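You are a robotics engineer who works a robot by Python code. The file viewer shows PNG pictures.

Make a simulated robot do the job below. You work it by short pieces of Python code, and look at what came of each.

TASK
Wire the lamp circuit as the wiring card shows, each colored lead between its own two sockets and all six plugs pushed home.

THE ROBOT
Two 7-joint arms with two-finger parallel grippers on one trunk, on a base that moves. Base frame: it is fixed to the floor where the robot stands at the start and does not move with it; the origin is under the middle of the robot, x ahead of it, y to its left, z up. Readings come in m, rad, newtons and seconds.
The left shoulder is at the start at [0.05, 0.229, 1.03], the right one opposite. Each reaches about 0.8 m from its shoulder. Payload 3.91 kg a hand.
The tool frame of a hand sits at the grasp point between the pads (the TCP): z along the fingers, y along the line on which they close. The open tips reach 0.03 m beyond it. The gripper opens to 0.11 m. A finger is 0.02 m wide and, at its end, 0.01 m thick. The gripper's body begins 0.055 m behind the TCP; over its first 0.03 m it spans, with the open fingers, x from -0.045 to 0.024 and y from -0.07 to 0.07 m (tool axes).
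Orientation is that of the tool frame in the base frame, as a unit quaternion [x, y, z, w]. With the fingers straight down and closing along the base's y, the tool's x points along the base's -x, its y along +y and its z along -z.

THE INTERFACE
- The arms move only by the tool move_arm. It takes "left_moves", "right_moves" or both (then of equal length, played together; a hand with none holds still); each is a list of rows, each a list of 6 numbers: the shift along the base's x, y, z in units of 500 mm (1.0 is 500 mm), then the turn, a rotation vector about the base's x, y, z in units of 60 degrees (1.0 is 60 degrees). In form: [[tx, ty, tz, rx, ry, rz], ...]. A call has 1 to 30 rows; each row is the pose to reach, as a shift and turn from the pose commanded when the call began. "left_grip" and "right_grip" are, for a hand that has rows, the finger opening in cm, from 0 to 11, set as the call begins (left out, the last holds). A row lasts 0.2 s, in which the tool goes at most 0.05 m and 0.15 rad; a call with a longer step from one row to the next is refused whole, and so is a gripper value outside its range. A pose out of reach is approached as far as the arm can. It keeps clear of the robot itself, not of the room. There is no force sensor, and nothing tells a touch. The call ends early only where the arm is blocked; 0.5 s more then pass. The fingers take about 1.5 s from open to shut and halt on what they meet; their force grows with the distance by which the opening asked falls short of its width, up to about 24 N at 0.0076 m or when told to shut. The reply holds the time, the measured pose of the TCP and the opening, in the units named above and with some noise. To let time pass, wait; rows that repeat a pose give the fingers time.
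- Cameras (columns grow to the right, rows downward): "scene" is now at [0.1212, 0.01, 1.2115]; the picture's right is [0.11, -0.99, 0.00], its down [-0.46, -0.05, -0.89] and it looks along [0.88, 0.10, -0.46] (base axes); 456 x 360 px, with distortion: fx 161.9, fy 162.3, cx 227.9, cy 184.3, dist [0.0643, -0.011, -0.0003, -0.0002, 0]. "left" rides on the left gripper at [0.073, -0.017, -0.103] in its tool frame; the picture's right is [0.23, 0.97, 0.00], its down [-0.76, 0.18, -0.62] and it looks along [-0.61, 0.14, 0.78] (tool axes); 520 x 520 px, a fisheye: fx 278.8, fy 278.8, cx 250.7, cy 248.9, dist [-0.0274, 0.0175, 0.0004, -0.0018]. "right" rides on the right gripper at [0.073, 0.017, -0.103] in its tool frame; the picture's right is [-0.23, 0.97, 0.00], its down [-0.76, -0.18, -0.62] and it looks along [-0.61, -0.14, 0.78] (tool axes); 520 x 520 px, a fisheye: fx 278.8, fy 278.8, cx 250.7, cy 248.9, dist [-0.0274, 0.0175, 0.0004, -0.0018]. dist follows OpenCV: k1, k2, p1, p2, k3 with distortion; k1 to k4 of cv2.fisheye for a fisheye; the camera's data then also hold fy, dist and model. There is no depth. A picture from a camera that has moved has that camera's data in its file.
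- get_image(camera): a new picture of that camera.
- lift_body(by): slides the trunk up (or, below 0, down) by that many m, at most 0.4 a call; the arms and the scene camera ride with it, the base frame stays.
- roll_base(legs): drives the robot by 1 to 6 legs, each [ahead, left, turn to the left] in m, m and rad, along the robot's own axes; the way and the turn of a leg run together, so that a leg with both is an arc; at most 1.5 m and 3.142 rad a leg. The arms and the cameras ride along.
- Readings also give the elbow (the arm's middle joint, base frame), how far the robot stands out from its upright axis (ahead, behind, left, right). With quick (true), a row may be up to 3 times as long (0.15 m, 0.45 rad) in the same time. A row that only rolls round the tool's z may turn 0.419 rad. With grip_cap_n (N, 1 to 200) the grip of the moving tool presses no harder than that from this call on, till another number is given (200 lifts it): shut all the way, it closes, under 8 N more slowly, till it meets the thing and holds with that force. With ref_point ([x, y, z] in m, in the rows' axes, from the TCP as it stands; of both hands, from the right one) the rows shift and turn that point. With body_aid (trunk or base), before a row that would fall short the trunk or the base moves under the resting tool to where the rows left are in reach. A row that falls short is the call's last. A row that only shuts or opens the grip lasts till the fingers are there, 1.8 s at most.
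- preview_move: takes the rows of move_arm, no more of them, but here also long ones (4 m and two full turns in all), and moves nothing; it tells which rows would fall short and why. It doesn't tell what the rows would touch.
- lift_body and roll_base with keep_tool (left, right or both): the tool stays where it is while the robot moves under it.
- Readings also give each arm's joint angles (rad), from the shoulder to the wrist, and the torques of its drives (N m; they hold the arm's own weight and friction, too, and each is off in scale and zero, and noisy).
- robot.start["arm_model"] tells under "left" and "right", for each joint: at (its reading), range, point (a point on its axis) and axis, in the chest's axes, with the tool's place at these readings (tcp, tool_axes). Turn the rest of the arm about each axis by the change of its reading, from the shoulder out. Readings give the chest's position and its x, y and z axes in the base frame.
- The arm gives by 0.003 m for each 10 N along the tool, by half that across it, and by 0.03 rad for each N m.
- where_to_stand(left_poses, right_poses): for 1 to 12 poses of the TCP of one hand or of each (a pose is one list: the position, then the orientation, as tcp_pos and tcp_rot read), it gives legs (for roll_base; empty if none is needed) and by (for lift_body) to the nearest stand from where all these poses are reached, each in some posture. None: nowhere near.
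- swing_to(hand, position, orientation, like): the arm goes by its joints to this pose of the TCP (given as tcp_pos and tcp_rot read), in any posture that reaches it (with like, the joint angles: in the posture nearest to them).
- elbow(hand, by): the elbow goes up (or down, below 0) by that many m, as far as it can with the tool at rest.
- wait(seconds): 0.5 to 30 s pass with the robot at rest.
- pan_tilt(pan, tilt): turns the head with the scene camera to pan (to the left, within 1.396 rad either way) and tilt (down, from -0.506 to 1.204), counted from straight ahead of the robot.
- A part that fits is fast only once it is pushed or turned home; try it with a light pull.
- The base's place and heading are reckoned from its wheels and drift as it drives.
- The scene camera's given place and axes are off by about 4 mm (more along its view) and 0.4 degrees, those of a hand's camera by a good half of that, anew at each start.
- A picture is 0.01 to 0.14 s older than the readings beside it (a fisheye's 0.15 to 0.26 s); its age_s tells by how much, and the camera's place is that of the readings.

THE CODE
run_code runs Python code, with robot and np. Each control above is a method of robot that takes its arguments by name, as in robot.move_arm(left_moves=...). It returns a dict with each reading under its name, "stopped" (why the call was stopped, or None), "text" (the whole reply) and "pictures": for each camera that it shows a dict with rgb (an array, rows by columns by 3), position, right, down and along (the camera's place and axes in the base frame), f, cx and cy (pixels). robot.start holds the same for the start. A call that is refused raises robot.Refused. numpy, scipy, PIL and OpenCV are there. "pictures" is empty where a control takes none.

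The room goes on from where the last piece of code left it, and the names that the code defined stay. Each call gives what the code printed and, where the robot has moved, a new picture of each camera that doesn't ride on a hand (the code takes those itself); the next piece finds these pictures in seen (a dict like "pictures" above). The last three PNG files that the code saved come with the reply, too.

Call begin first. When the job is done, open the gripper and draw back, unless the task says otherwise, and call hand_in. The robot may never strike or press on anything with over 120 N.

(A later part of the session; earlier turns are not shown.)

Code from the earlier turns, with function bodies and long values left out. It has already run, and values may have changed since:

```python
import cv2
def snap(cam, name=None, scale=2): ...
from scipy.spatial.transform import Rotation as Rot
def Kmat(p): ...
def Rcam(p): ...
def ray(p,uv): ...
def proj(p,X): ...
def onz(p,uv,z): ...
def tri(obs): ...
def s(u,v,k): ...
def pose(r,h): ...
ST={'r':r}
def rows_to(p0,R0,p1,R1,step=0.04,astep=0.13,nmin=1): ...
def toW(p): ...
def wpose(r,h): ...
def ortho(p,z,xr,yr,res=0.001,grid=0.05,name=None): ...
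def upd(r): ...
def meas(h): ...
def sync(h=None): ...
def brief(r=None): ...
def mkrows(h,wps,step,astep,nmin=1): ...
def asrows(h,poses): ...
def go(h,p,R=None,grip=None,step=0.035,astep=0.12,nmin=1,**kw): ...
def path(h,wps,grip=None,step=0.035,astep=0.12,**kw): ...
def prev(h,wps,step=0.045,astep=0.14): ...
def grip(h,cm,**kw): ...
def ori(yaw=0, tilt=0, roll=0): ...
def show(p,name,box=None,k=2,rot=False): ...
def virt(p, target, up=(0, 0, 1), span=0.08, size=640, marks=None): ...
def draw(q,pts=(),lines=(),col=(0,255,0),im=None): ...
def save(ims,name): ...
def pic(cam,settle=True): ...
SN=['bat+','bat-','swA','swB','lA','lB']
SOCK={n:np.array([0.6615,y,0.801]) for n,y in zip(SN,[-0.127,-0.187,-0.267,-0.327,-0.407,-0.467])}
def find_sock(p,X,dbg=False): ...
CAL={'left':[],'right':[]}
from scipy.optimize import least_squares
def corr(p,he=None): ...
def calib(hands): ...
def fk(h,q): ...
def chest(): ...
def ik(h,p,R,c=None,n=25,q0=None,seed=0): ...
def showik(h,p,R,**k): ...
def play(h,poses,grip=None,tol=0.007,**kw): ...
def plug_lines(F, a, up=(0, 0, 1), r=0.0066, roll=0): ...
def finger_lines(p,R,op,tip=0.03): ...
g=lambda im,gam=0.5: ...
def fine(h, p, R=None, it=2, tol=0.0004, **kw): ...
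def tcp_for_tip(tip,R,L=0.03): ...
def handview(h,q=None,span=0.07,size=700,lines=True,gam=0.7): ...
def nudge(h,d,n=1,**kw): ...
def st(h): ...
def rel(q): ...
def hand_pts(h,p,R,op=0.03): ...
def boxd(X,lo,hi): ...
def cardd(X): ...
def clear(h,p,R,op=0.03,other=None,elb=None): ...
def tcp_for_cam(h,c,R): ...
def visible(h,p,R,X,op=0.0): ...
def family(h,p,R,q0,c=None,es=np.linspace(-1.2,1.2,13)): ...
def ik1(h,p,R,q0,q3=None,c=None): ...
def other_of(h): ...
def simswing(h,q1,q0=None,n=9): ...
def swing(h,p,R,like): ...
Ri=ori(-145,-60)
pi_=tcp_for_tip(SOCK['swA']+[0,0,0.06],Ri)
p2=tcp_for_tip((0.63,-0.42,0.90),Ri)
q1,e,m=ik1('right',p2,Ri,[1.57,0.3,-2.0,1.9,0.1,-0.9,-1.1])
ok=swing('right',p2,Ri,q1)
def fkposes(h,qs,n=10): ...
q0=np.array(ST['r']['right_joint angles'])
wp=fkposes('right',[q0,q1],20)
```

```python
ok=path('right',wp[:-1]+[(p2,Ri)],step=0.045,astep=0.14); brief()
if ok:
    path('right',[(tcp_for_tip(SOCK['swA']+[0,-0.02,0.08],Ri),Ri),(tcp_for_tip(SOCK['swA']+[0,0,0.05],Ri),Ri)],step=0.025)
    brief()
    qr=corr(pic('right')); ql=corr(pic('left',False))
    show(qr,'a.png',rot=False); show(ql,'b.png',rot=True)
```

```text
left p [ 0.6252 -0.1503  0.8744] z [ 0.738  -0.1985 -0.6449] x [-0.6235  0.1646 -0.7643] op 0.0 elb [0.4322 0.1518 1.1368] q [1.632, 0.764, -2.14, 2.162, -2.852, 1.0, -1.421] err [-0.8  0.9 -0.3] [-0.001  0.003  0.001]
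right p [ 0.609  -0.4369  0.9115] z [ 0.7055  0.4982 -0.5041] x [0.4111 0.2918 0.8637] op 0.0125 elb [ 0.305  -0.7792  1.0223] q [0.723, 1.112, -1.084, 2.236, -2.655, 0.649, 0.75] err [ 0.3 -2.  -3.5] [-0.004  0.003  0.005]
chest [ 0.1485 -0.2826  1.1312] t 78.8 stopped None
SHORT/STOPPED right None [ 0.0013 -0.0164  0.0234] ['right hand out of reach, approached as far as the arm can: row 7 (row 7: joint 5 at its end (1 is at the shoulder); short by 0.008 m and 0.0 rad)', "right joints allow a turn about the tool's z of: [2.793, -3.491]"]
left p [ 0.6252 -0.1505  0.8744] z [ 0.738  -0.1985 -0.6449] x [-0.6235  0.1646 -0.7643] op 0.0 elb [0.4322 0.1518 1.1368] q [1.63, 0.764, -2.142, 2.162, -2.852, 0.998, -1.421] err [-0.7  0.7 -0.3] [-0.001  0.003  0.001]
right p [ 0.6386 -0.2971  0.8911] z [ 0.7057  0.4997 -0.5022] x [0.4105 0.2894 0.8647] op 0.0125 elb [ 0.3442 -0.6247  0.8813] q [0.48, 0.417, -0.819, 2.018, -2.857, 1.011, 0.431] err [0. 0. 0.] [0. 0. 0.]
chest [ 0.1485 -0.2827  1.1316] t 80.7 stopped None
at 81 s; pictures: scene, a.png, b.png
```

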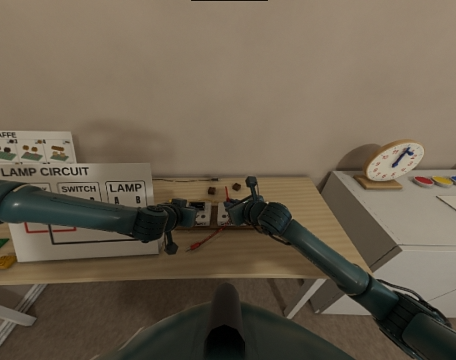

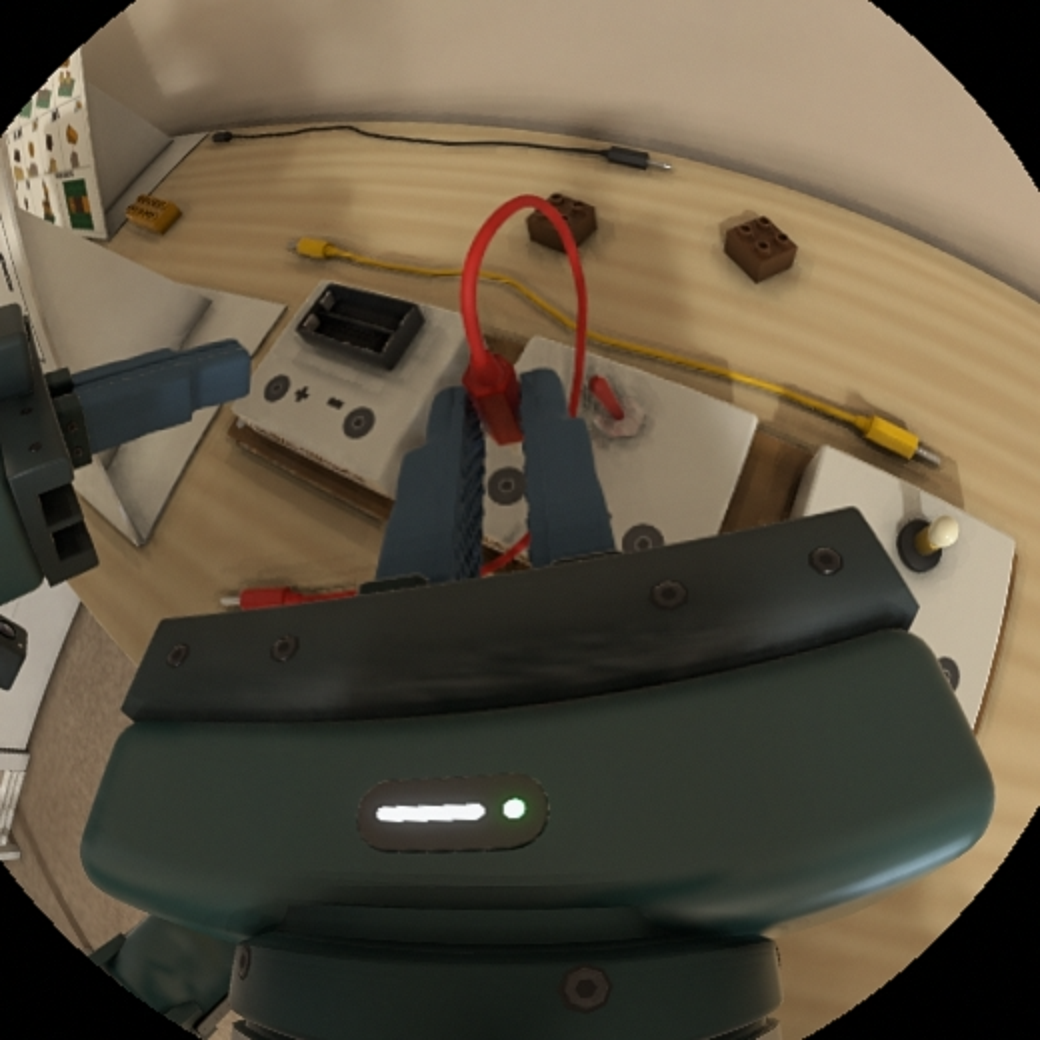

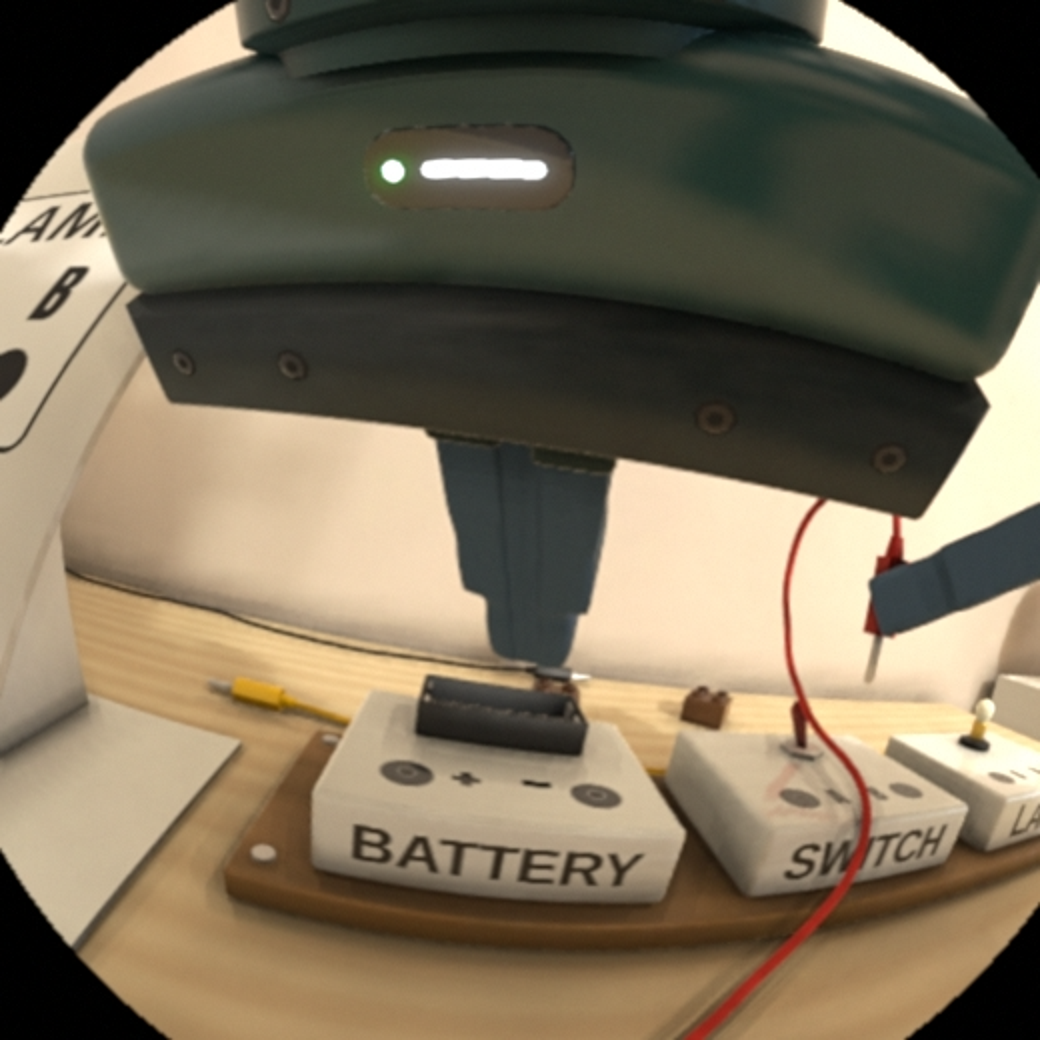

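```python
p,R=meas('right'); tip=p+R.apply([0,0,0.03])
v1=virt(qr,tip-[0,0,0.012],up=R.apply([1,0,0]),span=0.07,size=700); v2=virt(ql,tip-[0,0,0.012],span=0.08,size=700)
save([g(v1['rgb'],0.7),v2['rgb']],'a.png')
def family(h,p,R,q0,c=None):
    cc,Rc=chest(); c=cc if c is None else np.array(c)
    for q3 in [-2.2,-1.8,-1.4,-1.1,-0.8,-0.5]:
        q,e,m=ik1(h,p,R,q0,q3,c)
        if e<0.02: print('   m %.2f'%m,q.round(2),(c+Rc@fk(h,q)[2][3]).round(2))
for cz in (1.03,0.98):
  for n,yi in (('swA',35),('swA',45),('lA',20)):
    R_=ori(-180+yi,-60); print(cz,n,yi); family('right',tcp_for_tip(SOCK[n]+[0,0,0.015],R_),R_,[0.6,0.4,-1.1,2.0,-2.6,1.0,0.6],c=(0.148,-0.282,cz))
```

```text
1.03 swA 35
   m -0.10 [ 1.82  0.44 -2.2   2.06 -2.97  0.81  1.87] [ 0.48 -0.63  1.09]
   m 0.00 [ 1.46  0.59 -1.8   2.06 -2.86  0.89  1.41] [ 0.47 -0.67  0.99]
   m 0.05 [ 1.09  0.6  -1.4   2.06 -2.82  0.98  1.04] [ 0.44 -0.67  0.91]
   m 0.05 [ 0.82  0.52 -1.1   2.06 -2.81  1.06  0.76] [ 0.41 -0.65  0.85]
   m 0.02 [ 0.55  0.35 -0.8   2.06 -2.84  1.16  0.44] [ 0.37 -0.6   0.79]
   m -0.06 [ 0.31  0.03 -0.5   2.06 -2.93  1.26  0.02] [ 0.31 -0.51  0.74]
1.03 swA 45
   m -0.17 [ 1.81  0.53 -2.2   2.02 -3.03  0.56  1.78] [ 0.47 -0.65  1.08]
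   m 0.10 [ 1.47  0.66 -1.8   2.02 -2.76  0.64  1.22] [ 0.45 -0.68  1.  ]
   m 0.24 [ 1.12  0.66 -1.4   2.02 -2.63  0.76  0.82] [ 0.43 -0.69  0.92]
   m 0.28 [ 0.86  0.59 -1.1   2.02 -2.58  0.88  0.55] [ 0.41 -0.67  0.86]
   m 0.28 [ 0.61  0.44 -0.8   2.02 -2.58  1.03  0.27] [ 0.37 -0.63  0.8 ]
   m 0.22 [ 0.39  0.16 -0.5   2.02 -2.64  1.21 -0.07] [ 0.33 -0.55  0.75]
1.03 lA 20
   m -0.14 [ 1.78  0.84 -2.2   2.23 -3.    0.92  1.77] [ 0.42 -0.73  1.06]
   m -0.07 [ 1.43  0.94 -1.8   2.23 -2.93  0.96  1.47] [ 0.39 -0.75  1.  ]
   m -0.03 [ 1.07  0.95 -1.4   2.23 -2.89  1.01  1.22] [ 0.37 -0.75  0.94]
   m -0.01 [ 0.81  0.9  -1.1   2.23 -2.87  1.05  1.02] [ 0.35 -0.74  0.89]
   m 0.01 [ 0.55  0.77 -0.8   2.23 -2.86  1.11  0.79] [ 0.33 -0.72  0.84]
   m -0.00 [ 0.32  0.53 -0.5   2.23 -2.86  1.2   0.46] [ 0.3  -0.66  0.78]
0.98 swA 35
   m 0.05 [ 1.98  0.45 -2.2   2.1  -2.81  0.76  1.85] [ 0.47 -0.63  1.08]
   m 0.16 [ 1.61  0.59 -1.8   2.1  -2.7   0.9   1.4 ] [ 0.47 -0.67  0.99]
   m 0.19 [ 1.24  0.6  -1.4   2.1  -2.67  1.04  1.05] [ 0.45 -0.67  0.9 ]
   m 0.17 [ 0.96  0.52 -1.1   2.1  -2.69  1.15  0.79] [ 0.43 -0.65  0.83]
   m 0.11 [ 0.69  0.35 -0.8   2.1  -2.76  1.28  0.49] [ 0.4  -0.6   0.76]
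   m -0.03 [ 0.44  0.02 -0.5   2.1  -2.9   1.42  0.08] [ 0.35 -0.51  0.71]
0.98 swA 45
   m 0.01 [ 1.96  0.53 -2.2   2.06 -2.85  0.52  1.72] [ 0.46 -0.65  1.07]
   m 0.27 [ 1.62  0.67 -1.8   2.06 -2.59  0.66  1.18] [ 0.45 -0.69  0.99]
   m 0.37 [ 1.26  0.68 -1.4   2.06 -2.49  0.82  0.83] [ 0.44 -0.69  0.91]
   m 0.39 [ 1.    0.6  -1.1   2.06 -2.48  0.96  0.59] [ 0.43 -0.67  0.84]
   m 0.36 [ 0.74  0.45 -0.8   2.06 -2.51  1.13  0.34] [ 0.4  -0.63  0.78]
   m 0.25 [ 0.51  0.16 -0.5   2.06 -2.61  1.34  0.01] [ 0.37 -0.55  0.72]
0.98 lA 20
   m 0.05 [ 1.95  0.86 -2.2   2.28 -2.81  0.9   1.7 ] [ 0.4  -0.73  1.05]
   m 0.11 [ 1.59  0.96 -1.8   2.28 -2.75  0.98  1.42] [ 0.39 -0.75  0.98]
   m 0.14 [ 1.23  0.97 -1.4   2.28 -2.72  1.07  1.19] [ 0.38 -0.75  0.92]
   m 0.15 [ 0.97  0.91 -1.1   2.28 -2.71  1.14  1.01] [ 0.37 -0.75  0.87]
   m 0.14 [ 0.71  0.79 -0.8   2.28 -2.72  1.23  0.8 ] [ 0.36 -0.72  0.82]
   m 0.09 [ 0.47  0.55 -0.5   2.28 -2.77  1.35  0.5 ] [ 0.34 -0.66  0.75]
at 81 s; pictures: a.png
```

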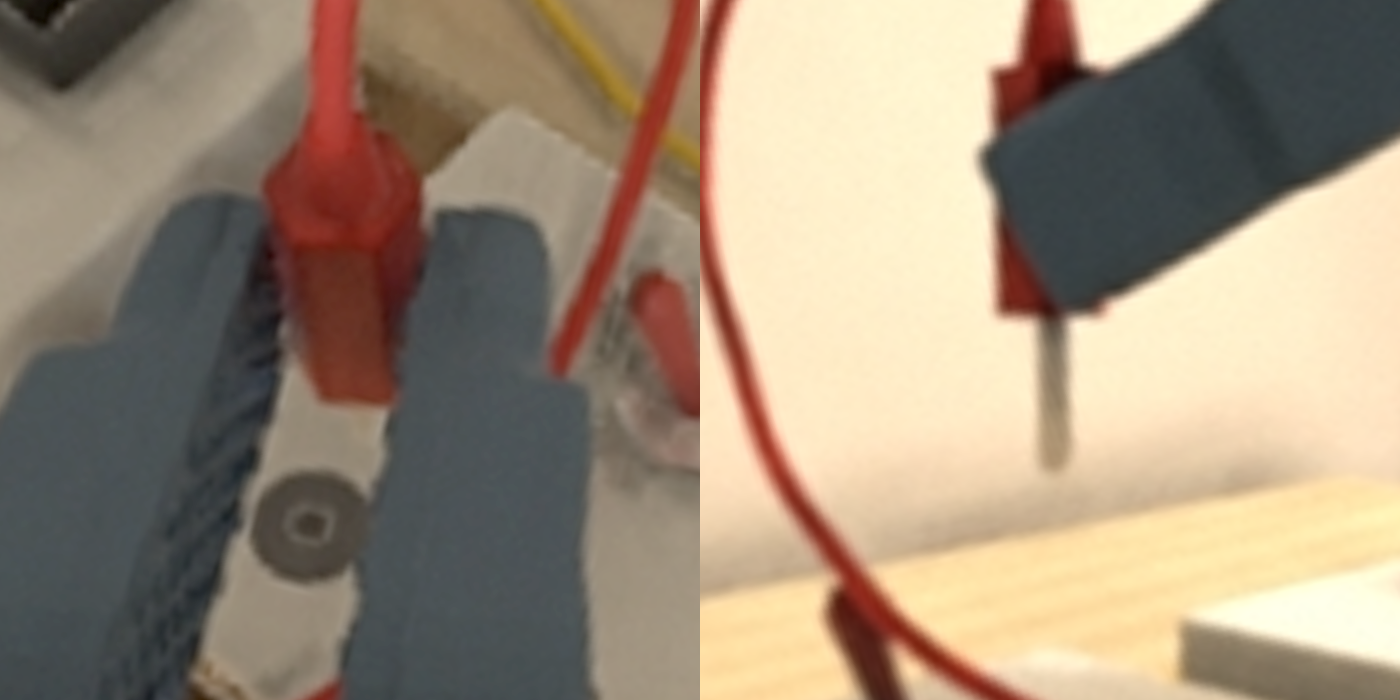

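```python
Ri=ori(-135,-60)
go('right',tcp_for_tip((0.655,-0.285,0.88),Ri),Ri); brief()
r=upd(robot.lift_body(by=-0.09,keep_tool='both')); print(r['text'][:200]); brief()
```

```text
left p [ 0.6252 -0.1502  0.8745] z [ 0.7375 -0.2003 -0.6449] x [-0.6238  0.1638 -0.7642] op 0.0 elb [0.4322 0.1518 1.1368] q [1.63, 0.764, -2.142, 2.162, -2.854, 0.998, -1.421] err [-0.7  1.  -0.2] [-0.003  0.004  0.   ]
right p [ 0.6345 -0.3012  0.8956] z [ 0.6125  0.6095 -0.5034] x [0.3579 0.354  0.864 ] op 0.0125 elb [ 0.352  -0.6531  0.9024] q [0.546, 0.524, -0.841, 2.004, -2.594, 0.895, 0.272] err [-2.1  2.1  0.6] [-0.002  0.004 -0.003]
chest [ 0.1485 -0.2826  1.1316] t 82.1 stopped None
clock: 84.0
left_tcp_pos: [0.6388, 0.0643, 0.8751]
left_tcp_rot: [-0.036, 0.906, 0.015, 0.421]
left_opening: 0.0
left_joint angles: [1.871, 0.815, -2.082, 2.258, -2.546, 1.016, -1.557]
left_joint torq
left p [ 0.6241 -0.1505  0.8751] z [ 0.7382 -0.1977 -0.6449] x [-0.624   0.1629 -0.7642] op 0.0 elb [0.414  0.1604 1.1029] q [1.871, 0.815, -2.082, 2.258, -2.546, 1.016, -1.557] err [-1.8  0.6  0.4] [-0.002  0.004  0.003]
right p [ 0.6343 -0.3008  0.896 ] z [ 0.6136  0.6109 -0.5002] x [0.3562 0.3511 0.8659] op 0.0125 elb [ 0.3893 -0.6454  0.8403] q [0.714, 0.497, -0.773, 2.101, -2.478, 1.126, 0.332] err [-2.3  2.6  1. ] [ 0.001  0.002 -0.003]
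chest [ 0.1482 -0.282   1.0438] t 84.0 stopped None
at 84 s; pictures: scene
```

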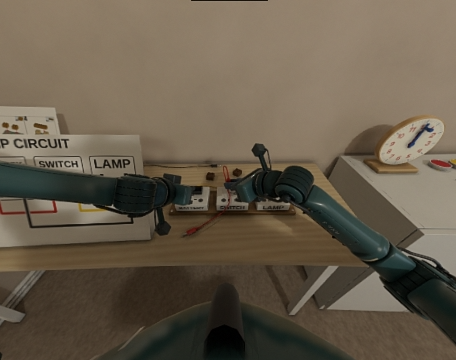

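```python
upd(robot.elbow(hand='right',by=0.09)); brief()
go('right',tcp_for_tip(SOCK['swA']+[0,0,0.038],Ri),Ri,step=0.015); brief()
def look2(S,h,span=0.05,size=700,gam=0.8):
    o='left' if h=='right' else 'right'
    qa=corr(pic(h)); qb=corr(pic(o,False)); R=qa['tcp'][1]
    va=virt(qa,S+[0,0,0.008],up=R.apply([1,0,0]),span=span,size=size); vb=virt(qb,S+[0,0,0.012],span=span*1.2,size=size)
    save([g(va['rgb'],gam),vb['rgb']],'a.png')
    return qa,qb,va,vb
qa,qb,va,vb=look2(SOCK['swA'],'right')
```

```text
left p [ 0.6247 -0.149   0.8751] z [ 0.738  -0.1985 -0.6449] x [-0.6235  0.1646 -0.7643] op 0.0 elb [0.4136 0.1625 1.1021] q [1.874, 0.815, -2.082, 2.258, -2.543, 1.016, -1.559] err [-1.3  2.1  0.4] [-0.001  0.003  0.001]
right p [ 0.6348 -0.301   0.8952] z [ 0.6129  0.6114 -0.5007] x [0.3555 0.3525 0.8656] op 0.0125 elb [ 0.4187 -0.6938  0.9274] q [1.068, 0.695, -1.187, 2.101, -2.456, 0.902, 0.663] err [-1.9  2.3  0.2] [ 0.     0.001 -0.002]
chest [ 0.1479 -0.2819  1.0432] t 85.2 stopped None
left p [ 0.6245 -0.1492  0.8753] z [ 0.738  -0.1985 -0.6449] x [-0.6235  0.1646 -0.7643] op 0.0 elb [0.415  0.1602 1.1025] q [1.88, 0.815, -2.08, 2.26, -2.536, 1.016, -1.562] err [-1.4  2.   0.6] [-0.001  0.003  0.001]
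right p [ 0.6388 -0.2824  0.8555] z [ 0.6136  0.6109 -0.5002] x [0.3562 0.3511 0.8659] op 0.0125 elb [ 0.4194 -0.677   0.9053] q [1.0, 0.635, -1.232, 2.039, -2.578, 0.855, 0.688] err [-1.3  1.7 -0.2] [ 0.001  0.002 -0.003]
chest [ 0.1469 -0.2817  1.0411] t 86.2 stopped None
at 87 s; pictures: scene, a.png
```

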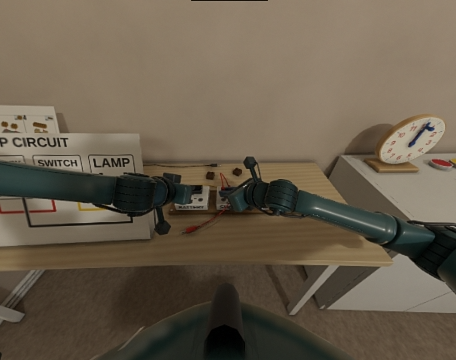

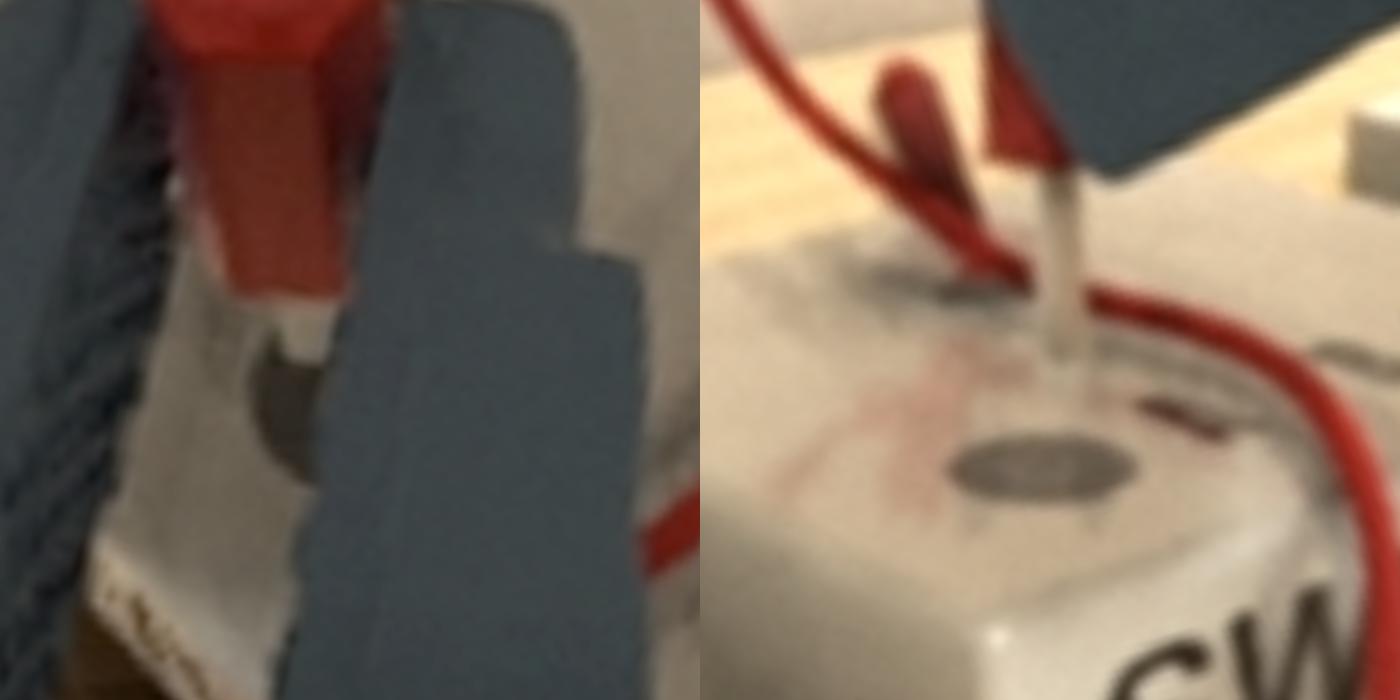

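```python
from scipy.ndimage import map_coordinates
print([round(find_sock(corr(CAL['right'][0]),SOCK[n])['rad']*1000,2) for n in SN[1:]])
RS=0.00825
def arcfit(p,X,init=(0,0),contrast=25,rad=RS,angles=None):
    X=np.array(X,float); res=0.0001; h=0.018
    im=ortho(p,X[2],(X[0]-h,X[0]+h),(X[1]-h,X[1]+h),res,None); G=im.astype(float).mean(2); RB=im[...,0].astype(float)-im[...,2]
    R=rad/res; c=np.array([h/res-init[1]/res,h/res-init[0]/res])
    for w in (40,30,22,22):
        pts=[]
        for a in np.linspace(0,2*np.pi,90,endpoint=False):
            rr=np.arange(R-w,R+w,1.0); co=[c[1]+rr*np.sin(a),c[0]+rr*np.cos(a)]
            v=map_coordinates(G,co,order=1,mode='nearest'); rb=map_coordinates(RB,co,order=1,mode='nearest')
            lo,hi=v[:6].mean(),v[-6:].mean()
            if hi-lo<contrast or rb.min()<-1 or rb.max()>60: continue
            k=np.argmax(v>(lo+hi)/2)
            if k==0: continue
            e=rr[k-1]+((lo+hi)/2-v[k-1])/(v[k]-v[k-1]); pts.append(c+e*np.array([np.cos(a),np.sin(a)]))
        pts=np.array(pts)
        if len(pts)<8: return None
        sol=least_squares(lambda cc:np.linalg.norm(pts-cc,axis=1)-R,c,loss='cauchy',f_scale=2.0); c=sol.x
    Y=np.array([X[0]+h-c[1]*res,X[1]+h-c[0]*res,X[2]])
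    im=g(im,0.7).copy()
    for q_ in pts: cv2.circle(im,tuple(np.round(q_).astype(int)),1,(255,255,0),-1)
    cv2.circle(im,tuple(np.round(c).astype(int)),int(R),(0,255,0),1); cv2.drawMarker(im,tuple(np.round(c).astype(int)),(0,255,0),0,9)
    return dict(X=Y,uv=proj(p,Y),n=len(pts),im=im,rms=np.median(np.abs(sol.fun))*res)
fa=arcfit(qa,SOCK['swA']); fb=arcfit(qb,SOCK['swA'])
print(SOCK['swA'],fa['X'],fa['n'],fb['X'],fb['n'])
for n in SN:
    for q in (qa,qb):
        f=find_sock(q,SOCK[n])
        if f and f['score']>0.85: print(q['cam'],n,(f['X']-SOCK[n])*1000,f['score'])
save([fa['im'],fb['im']],'b.png')
Xs,e=tri([(qa,fa['uv']),(qb,fb['uv'])]); print('socket',Xs,e)
Xp,e=tri([(va,(302,357)),(vb,(367,358))]); print('pin',Xp,e,(Xp-Xs)*1000)
p,R=qa['tcp']; print('pin in tool',R.inv().apply(Xp-p))
save([draw(va,[Xs,Xp],plug_lines(Xp+[0,0,0.0175],(0,0,-1),up=R.apply([0,0,-1]),r=0.007),im=g(va['rgb'],0.7)),draw(vb,[Xs,Xp],plug_lines(Xp+[0,0,0.0175],(0,0,-1),up=R.apply([0,0,-1]),r=0.007))],'a.png')
```

```text
[np.float64(8.27), np.float64(8.32), np.float64(8.33), np.float64(8.3), np.float64(8.33)]
[ 0.6586 -0.2658  0.8027] [ 0.6591 -0.2658  0.8027] 21 [ 0.6608 -0.2669  0.8027] 74
right bat+ [ 0.4967 -1.0331  0.    ] 0.9533224701881409
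left bat+ [2.2262 0.8787 0.    ] 0.94483882188797
right bat- [ 0.5349 -0.3678  0.    ] 0.9545712471008301
left bat- [2.2744 0.1078 0.    ] 0.9455533623695374
left swA [ 2.3303 -1.05    0.    ] 0.9162603616714478
left swB [ 2.3792 -2.2622  0.    ] 0.9192126393318176
left lA [ 2.4344 -3.8311  0.    ] 0.8931592106819153
socket [ 0.6591 -0.2659  0.8033] [array([-0. , -0.5]), array([-0.3, -0.3])]
pin [ 0.655  -0.2653  0.8147] [array([ 1. , -7.3]), array([5.4, 2.8])] [-4.1686  0.5545 11.4105]
pin in tool [-0.0238 -0.0006  0.0409]
at 87 s; pictures: b.png, a.png
```

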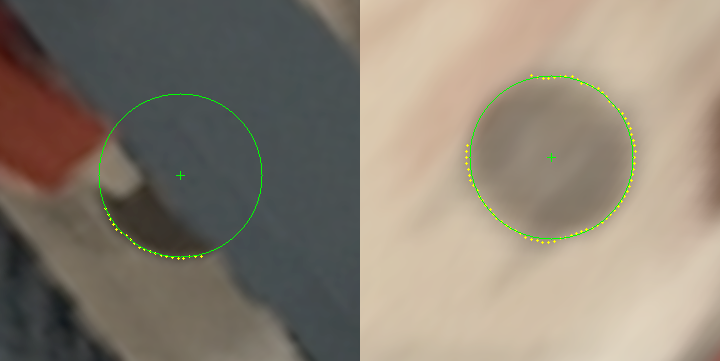

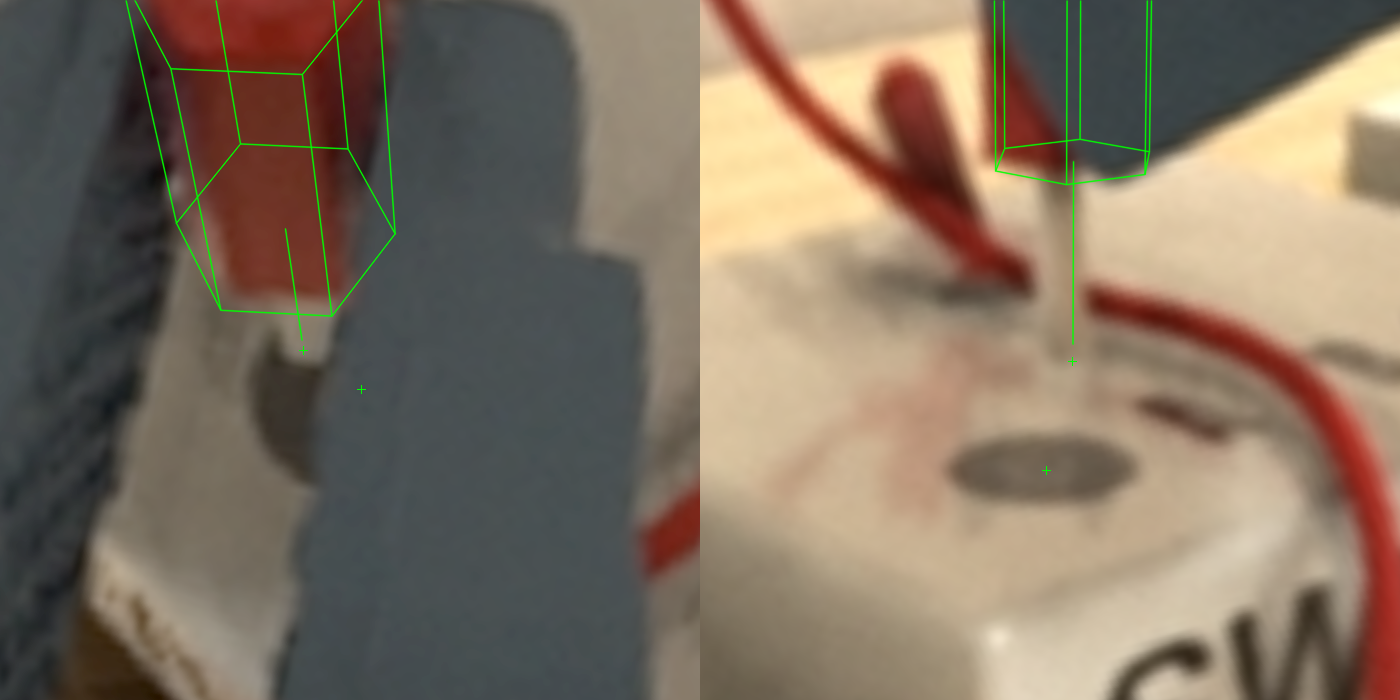

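```python
PIN_UV=proj(qa,va['position']+ray(va,(302,347)))
print(PIN_UV)
nudge('right',(0.0042,-0.0005,0),2); nudge('right',(0,0,-0.008),3); st('right')
def look3(n,h,span=0.04):
    S=SOCK[n]; o='left' if h=='right' else 'right'
    qa=corr(pic(h)); qb=corr(pic(o,False)); R=qa['tcp'][1]
    fa=arcfit(qa,S); fb=arcfit(qb,S)
    va=virt(qa,S+[0,0,0.005],up=R.apply([1,0,0]),span=span,size=700); vb=virt(qb,S+[0,0,0.009],span=span*1.2,size=700)
    ims=[]
    for v,f,gm in((va,fa,0.7),(vb,fb,1.0)):
        im=g(v['rgb'],gm).copy()
        if f:
            X=f['X']; print('sock',(X-S)*1000,f['n'],proj(v,X))
            c=[X+RS*np.array([np.cos(a),np.sin(a),0]) for a in np.linspace(0,2*np.pi,25)]
            im=draw(v,[X],[(c[i],c[i+1]) for i in range(0,24,2)]+[(X+[0,0,z],X+[0,0,z+0.001]) for z in np.arange(0.002,0.03,0.004)],im=im)
        ims.append(im)
    save(ims,'a.png')
    return qa,qb,va,vb,fa,fb
qa,qb,va,vb,fa,fb=look3('swA','right')
```

```text
[257.7909 225.9662]
right meas [ 642.6 -282.3  846.8] err [-1.8  2.4 -0.9] [-0.001  0.002 -0.005] op 0.0125 tq [10.47, 0.15, 6.63, 2.17, -0.31, -0.84, -0.03]
sock [0.4919 1.3213 0.    ] 34 [346.6789 366.129 ]
sock [ 2.5478 -1.2799  0.    ] 85 [339.9972 455.537 ]
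at 89 s; pictures: scene, a.png
```

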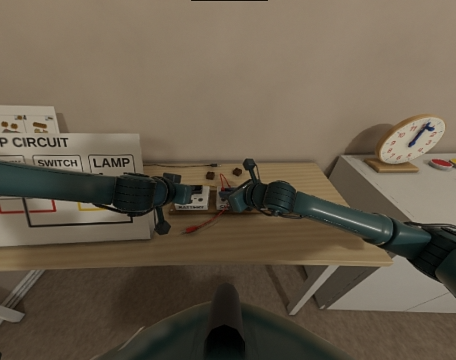

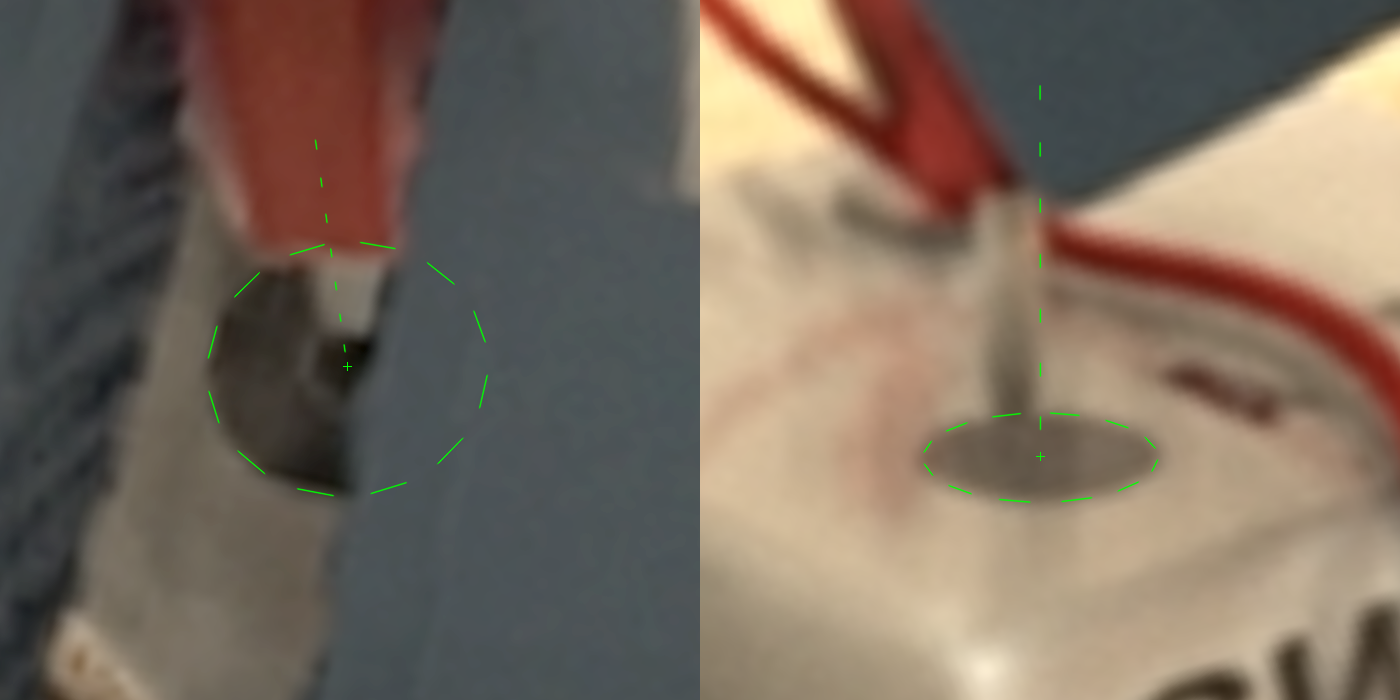

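```python
print('pin uv now',proj(qa,va['position']+ray(va,(350,322))),PIN_UV)
def offs(qa,qb,va,vb,fa,fb,ua,ub):
    Xs,e=tri([(qa,fa['uv']),(qb,fb['uv'])]); Xp,e2=tri([(va,ua),(vb,ub)]); print('pin-socket mm',(Xp-Xs)*1000,e,e2); return Xp-Xs
d=offs(qa,qb,va,vb,fa,fb,(350,322),(312,425))
hd=np.array([1,1,0])/2**.5; lf=np.array([-1,1,0])/2**.5
nudge('right',-0.0017*hd+0.0003*lf,2); st('right')
qa,qb,va,vb,fa,fb=look3('swA','right')
```

```text
pin uv now [258.8525 226.4431] [257.7909 225.9662]
pin-socket mm [1.4495 1.2387 2.1274] [array([0., 0.]), array([0., 0.])] [array([ 0.1, -0.6]), array([0.5, 0.2])]
right meas [ 639.7 -283.4  846. ] err [-3.3  2.3 -1.7] [ 0.     0.001 -0.002] op 0.0125 tq [10.28, 1.15, 6.82, 2.46, -0.28, -0.86, -0.01]
sock [ 1.9271 -0.977   0.    ] 32 [391.0258 379.7344]
sock [ 2.666  -1.3209  0.    ] 85 [339.3628 454.9056]
at 90 s; pictures: scene, a.png
```

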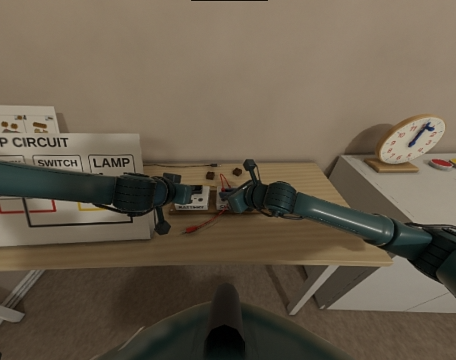

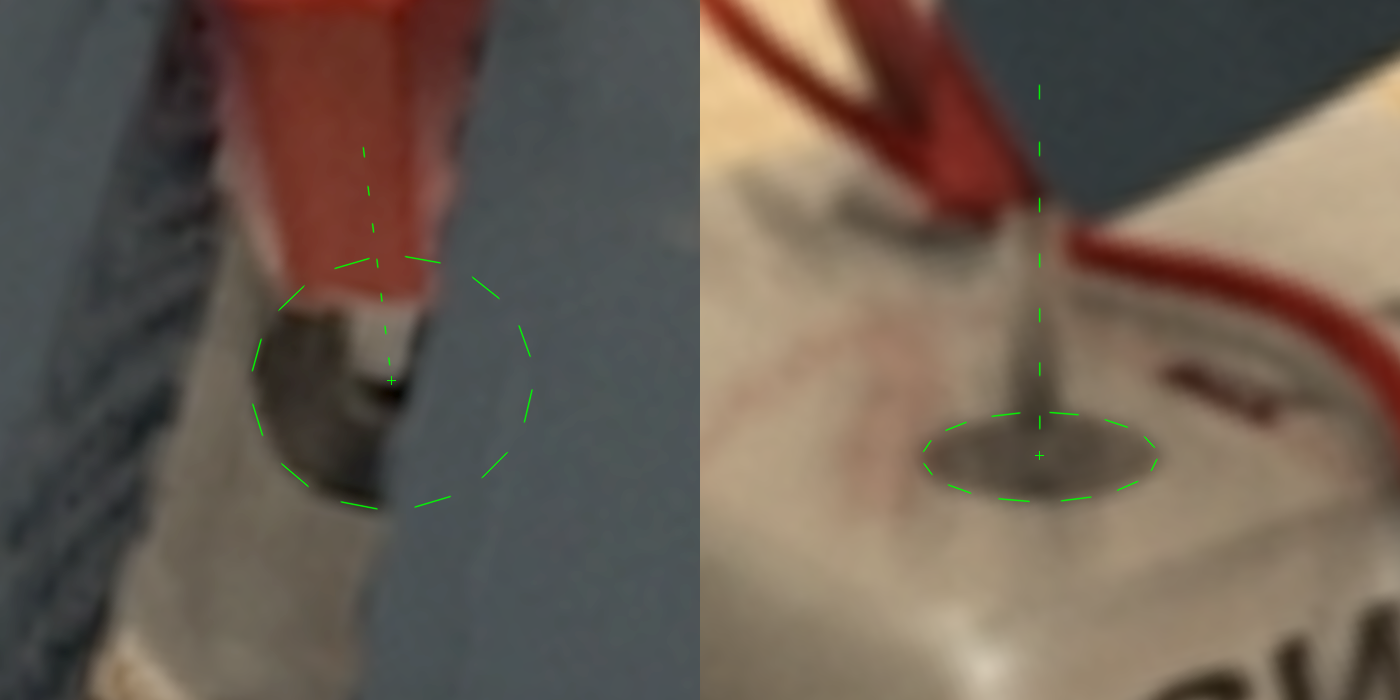

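```python
nudge('right',-0.0002*hd-0.0002*lf+[0,0,-0.007],5); st('right')
qa,qb,va,vb,fa,fb=look3('swA','right',0.05)
```

```text
right meas [ 641.4 -284.   840.7] err [-1.6  1.9  0. ] [-0.001  0.002 -0.005] op 0.0125 tq [9.77, 0.92, 6.45, 2.25, -0.36, -0.8, 0.03]
sock [-0.3111 -0.0575  0.    ] 24 [350.9125 384.2672]
sock [ 2.5341 -1.2451  0.    ] 86 [341.7155 434.4773]
at 92 s; pictures: scene, a.png
```

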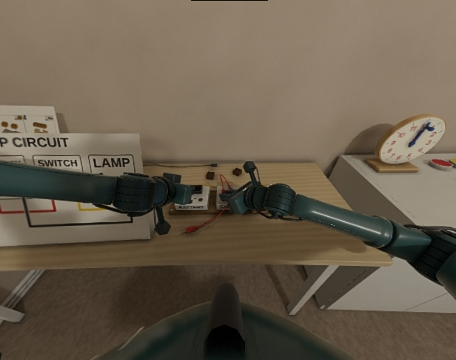

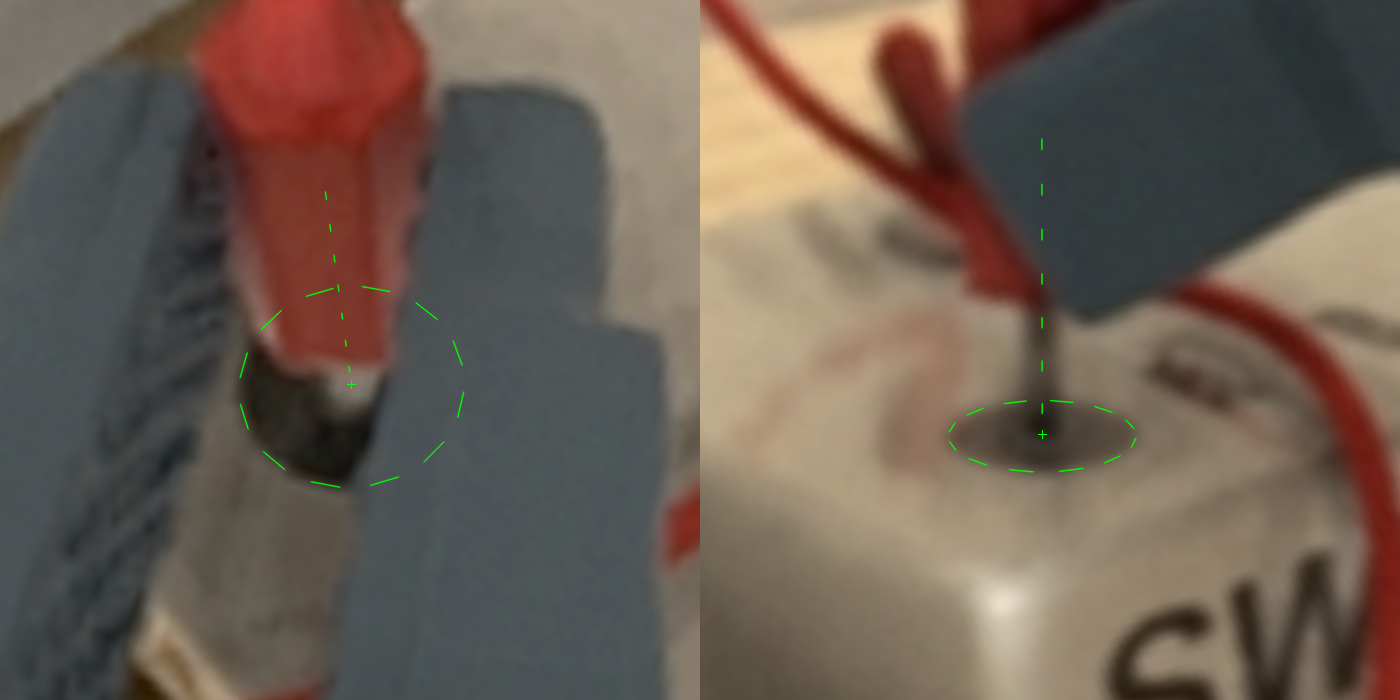

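```python
for i in range(3):
    nudge('right',[0,0,-0.003],2); st('right')
qa,qb,va,vb,fa,fb=look3('swA','right',0.05)
```

```text
right meas [ 641.2 -284.9  838.4] err [-1.8  1.   0.7] [ 0.001 -0.001 -0.002] op 0.0125 tq [8.98, 1.33, 5.52, 1.92, -0.07, -0.58, 0.05]
right meas [ 641.5 -283.9  834.1] err [-1.5  2.1 -0.6] [ 0.     0.001 -0.002] op 0.0125 tq [9.12, 0.47, 5.35, 1.92, -0.05, -0.44, 0.0]
right meas [ 640.5 -283.7  831.9] err [-2.4  2.3  0.2] [ 0.001 -0.001 -0.002] op 0.0125 tq [8.92, 1.09, 4.62, 1.77, 0.25, -0.41, -0.01]
sock [ 1.0356 -0.8087  0.    ] 14 [371.7631 381.9921]
sock [ 2.5959 -1.4806  0.    ] 69 [343.3178 433.5962]
at 95 s; pictures: scene, a.png
```

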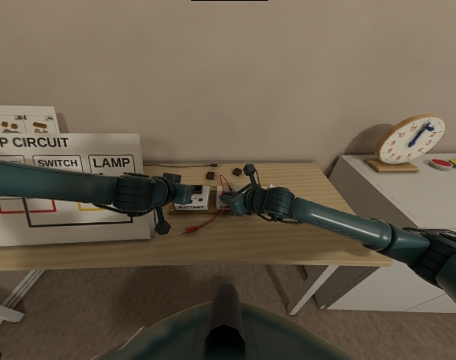

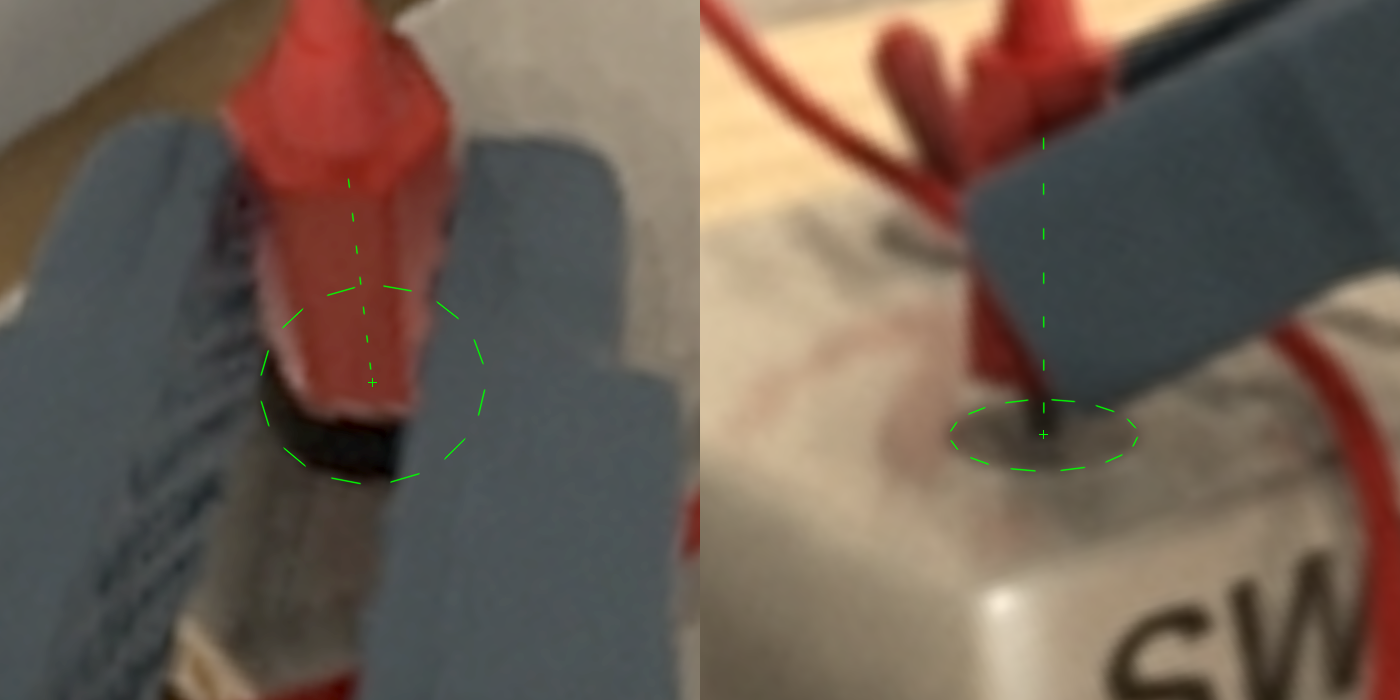

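```python
nudge('right',[0,0,0.001],1)
grip('right',2.0); st('right')
nudge('right',np.array([0,0,0.0055])+0.001*hd,2); st('right')
grip('right',0); st('right')
qa,qb,va,vb0,fa,fb=look3('swA','right',0.05)
for i in range(3):
    nudge('right',[0,0,-0.003],2); st('right')
qa,qb,va,vb,fa,fb=look3('swA','right',0.05)
save([vb0['rgb'],vb['rgb']],'b.png')
```

```text
right meas [ 641.2 -283.5  830.3] err [-1.7  2.5 -2.4] [ 0.003 -0.001 -0.001] op 0.0194 tq [10.89, 0.53, 6.67, 2.34, -0.23, -0.75, -0.03]
right meas [ 641.5 -283.   837.7] err [-2.2  2.2 -0.5] [ 0.002 -0.002 -0.005] op 0.0194 tq [10.71, 0.38, 6.77, 2.08, -0.31, -0.74, 0.0]
right meas [ 641.8 -283.3  837.7] err [-1.8  2.  -0.5] [ 0.001 -0.002 -0.007] op 0.0126 tq [10.44, 0.74, 6.47, 2.64, -0.29, -0.85, 0.02]
sock [ 2.4837 -1.34    0.    ] 81 [342.8899 434.3735]
right meas [ 641.7 -283.4  837.5] err [-2.   1.8  2.3] [ 0.005 -0.005 -0.002] op 0.0126 tq [8.2, 1.14, 5.01, 1.72, 0.03, -0.44, 0.04]
right meas [ 642.3 -281.8  836. ] err [-1.3  3.4  3.8] [ 0.007 -0.011 -0.005] op 0.0126 tq [7.02, 1.66, 3.59, 1.03, 0.35, 0.0, 0.04]
right meas [ 640.8 -283.4  832.8] err [-2.9  1.8  3.6] [ 0.009 -0.013 -0.003] op 0.0126 tq [7.29, 0.82, 3.36, 0.88, 0.37, 0.16, -0.02]
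sock [ 2.7657 -1.1947  0.    ] 68 [339.6104 433.8081]
at 100 s; pictures: scene, a.png, b.png
```

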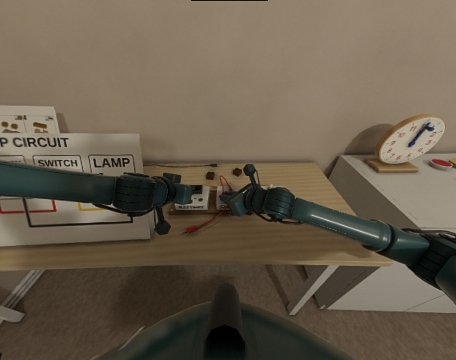

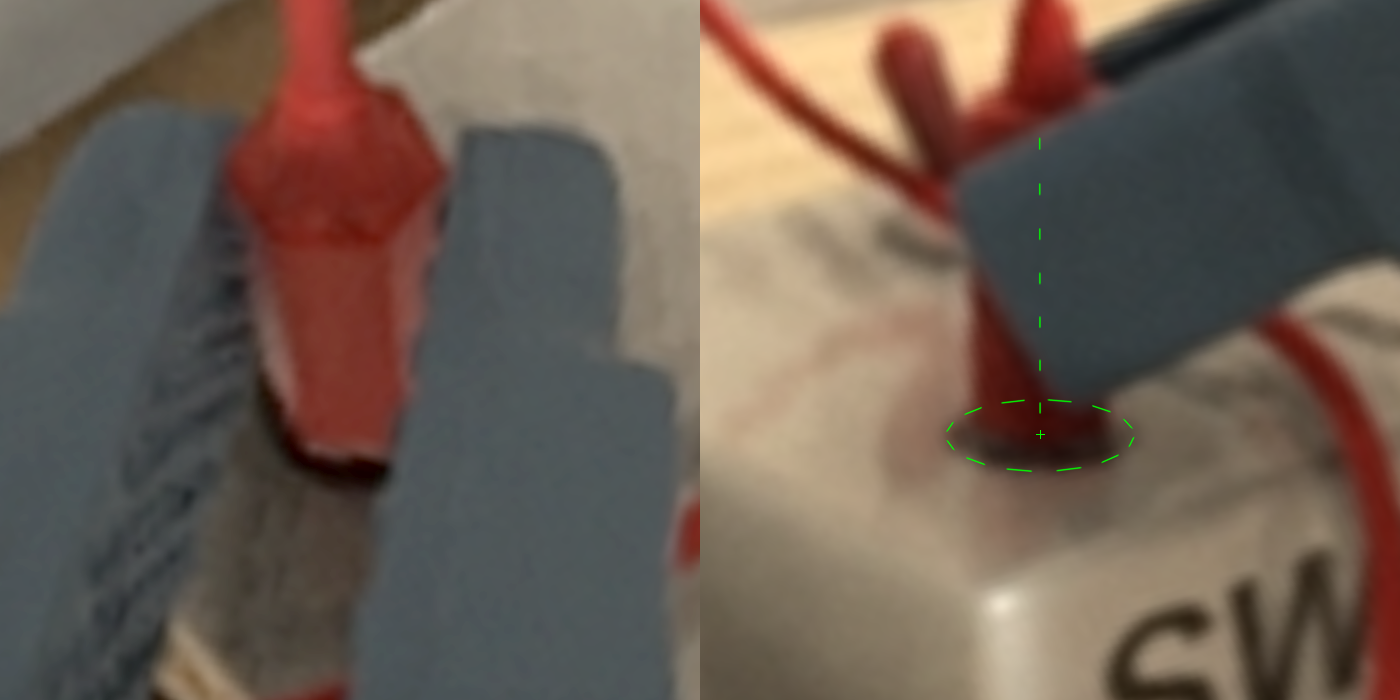

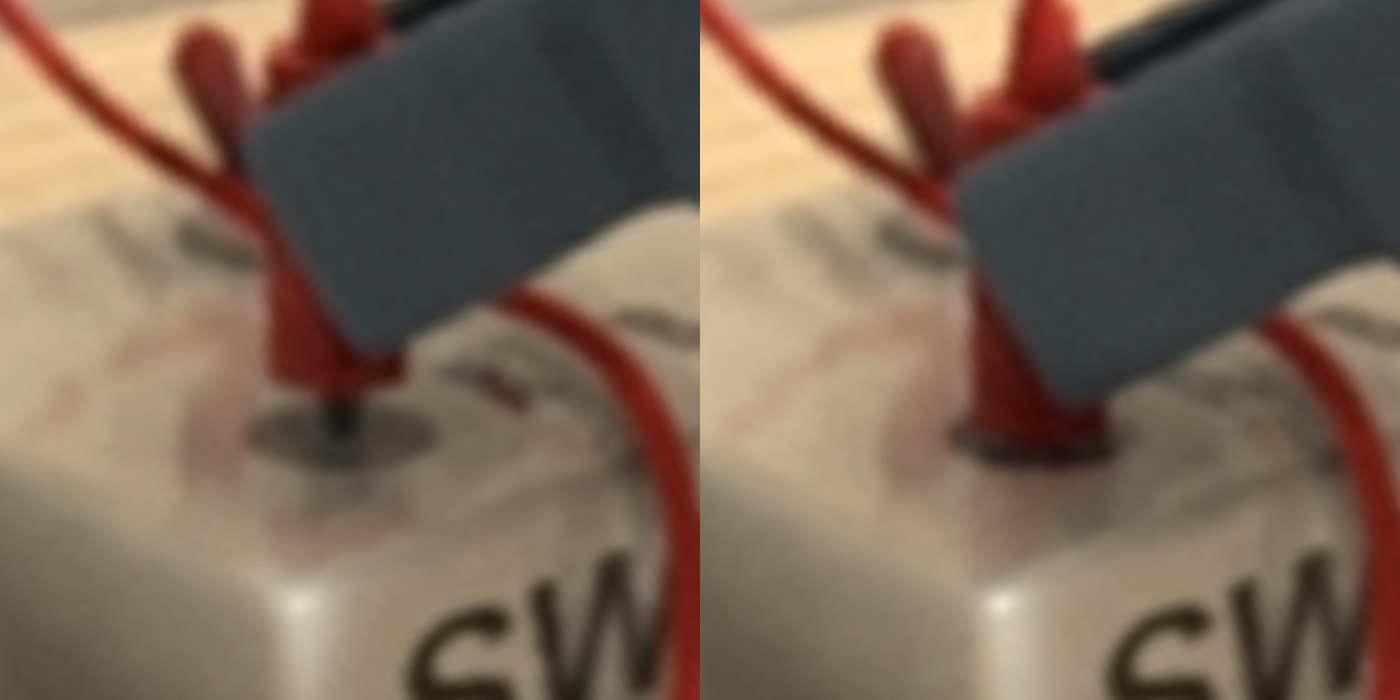

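```python
ims=[vb['rgb'][100:550,150:550]]
for i in range(2):
    nudge('right',[0,0,-0.002],2); st('right')
    qb=corr(pic('left')); ims.append(virt(qb,SOCK['swA']+[0,0,0.009],span=0.06,size=700)['rgb'][100:550,150:550])
save(ims,'b.png')
```

```text
right meas [ 640.9 -283.5  832.5] err [-2.8  1.8  5.3] [ 0.008 -0.011 -0.002] op 0.0126 tq [7.09, 0.94, 3.51, 0.92, 0.29, 0.07, 0.0]
SHORT/STOPPED right None [-0.0028  0.0017  0.0068] ["right joints allow a turn about the tool's z of: [3.142, -4.363]"]
right meas [ 640.9 -283.6  832. ] err [0. 0. 0.] [0. 0. 0.] op 0.0126 tq [6.29, 1.57, 2.91, 0.87, 0.43, 0.26, 0.01]
at 102 s; pictures: scene, b.png
```

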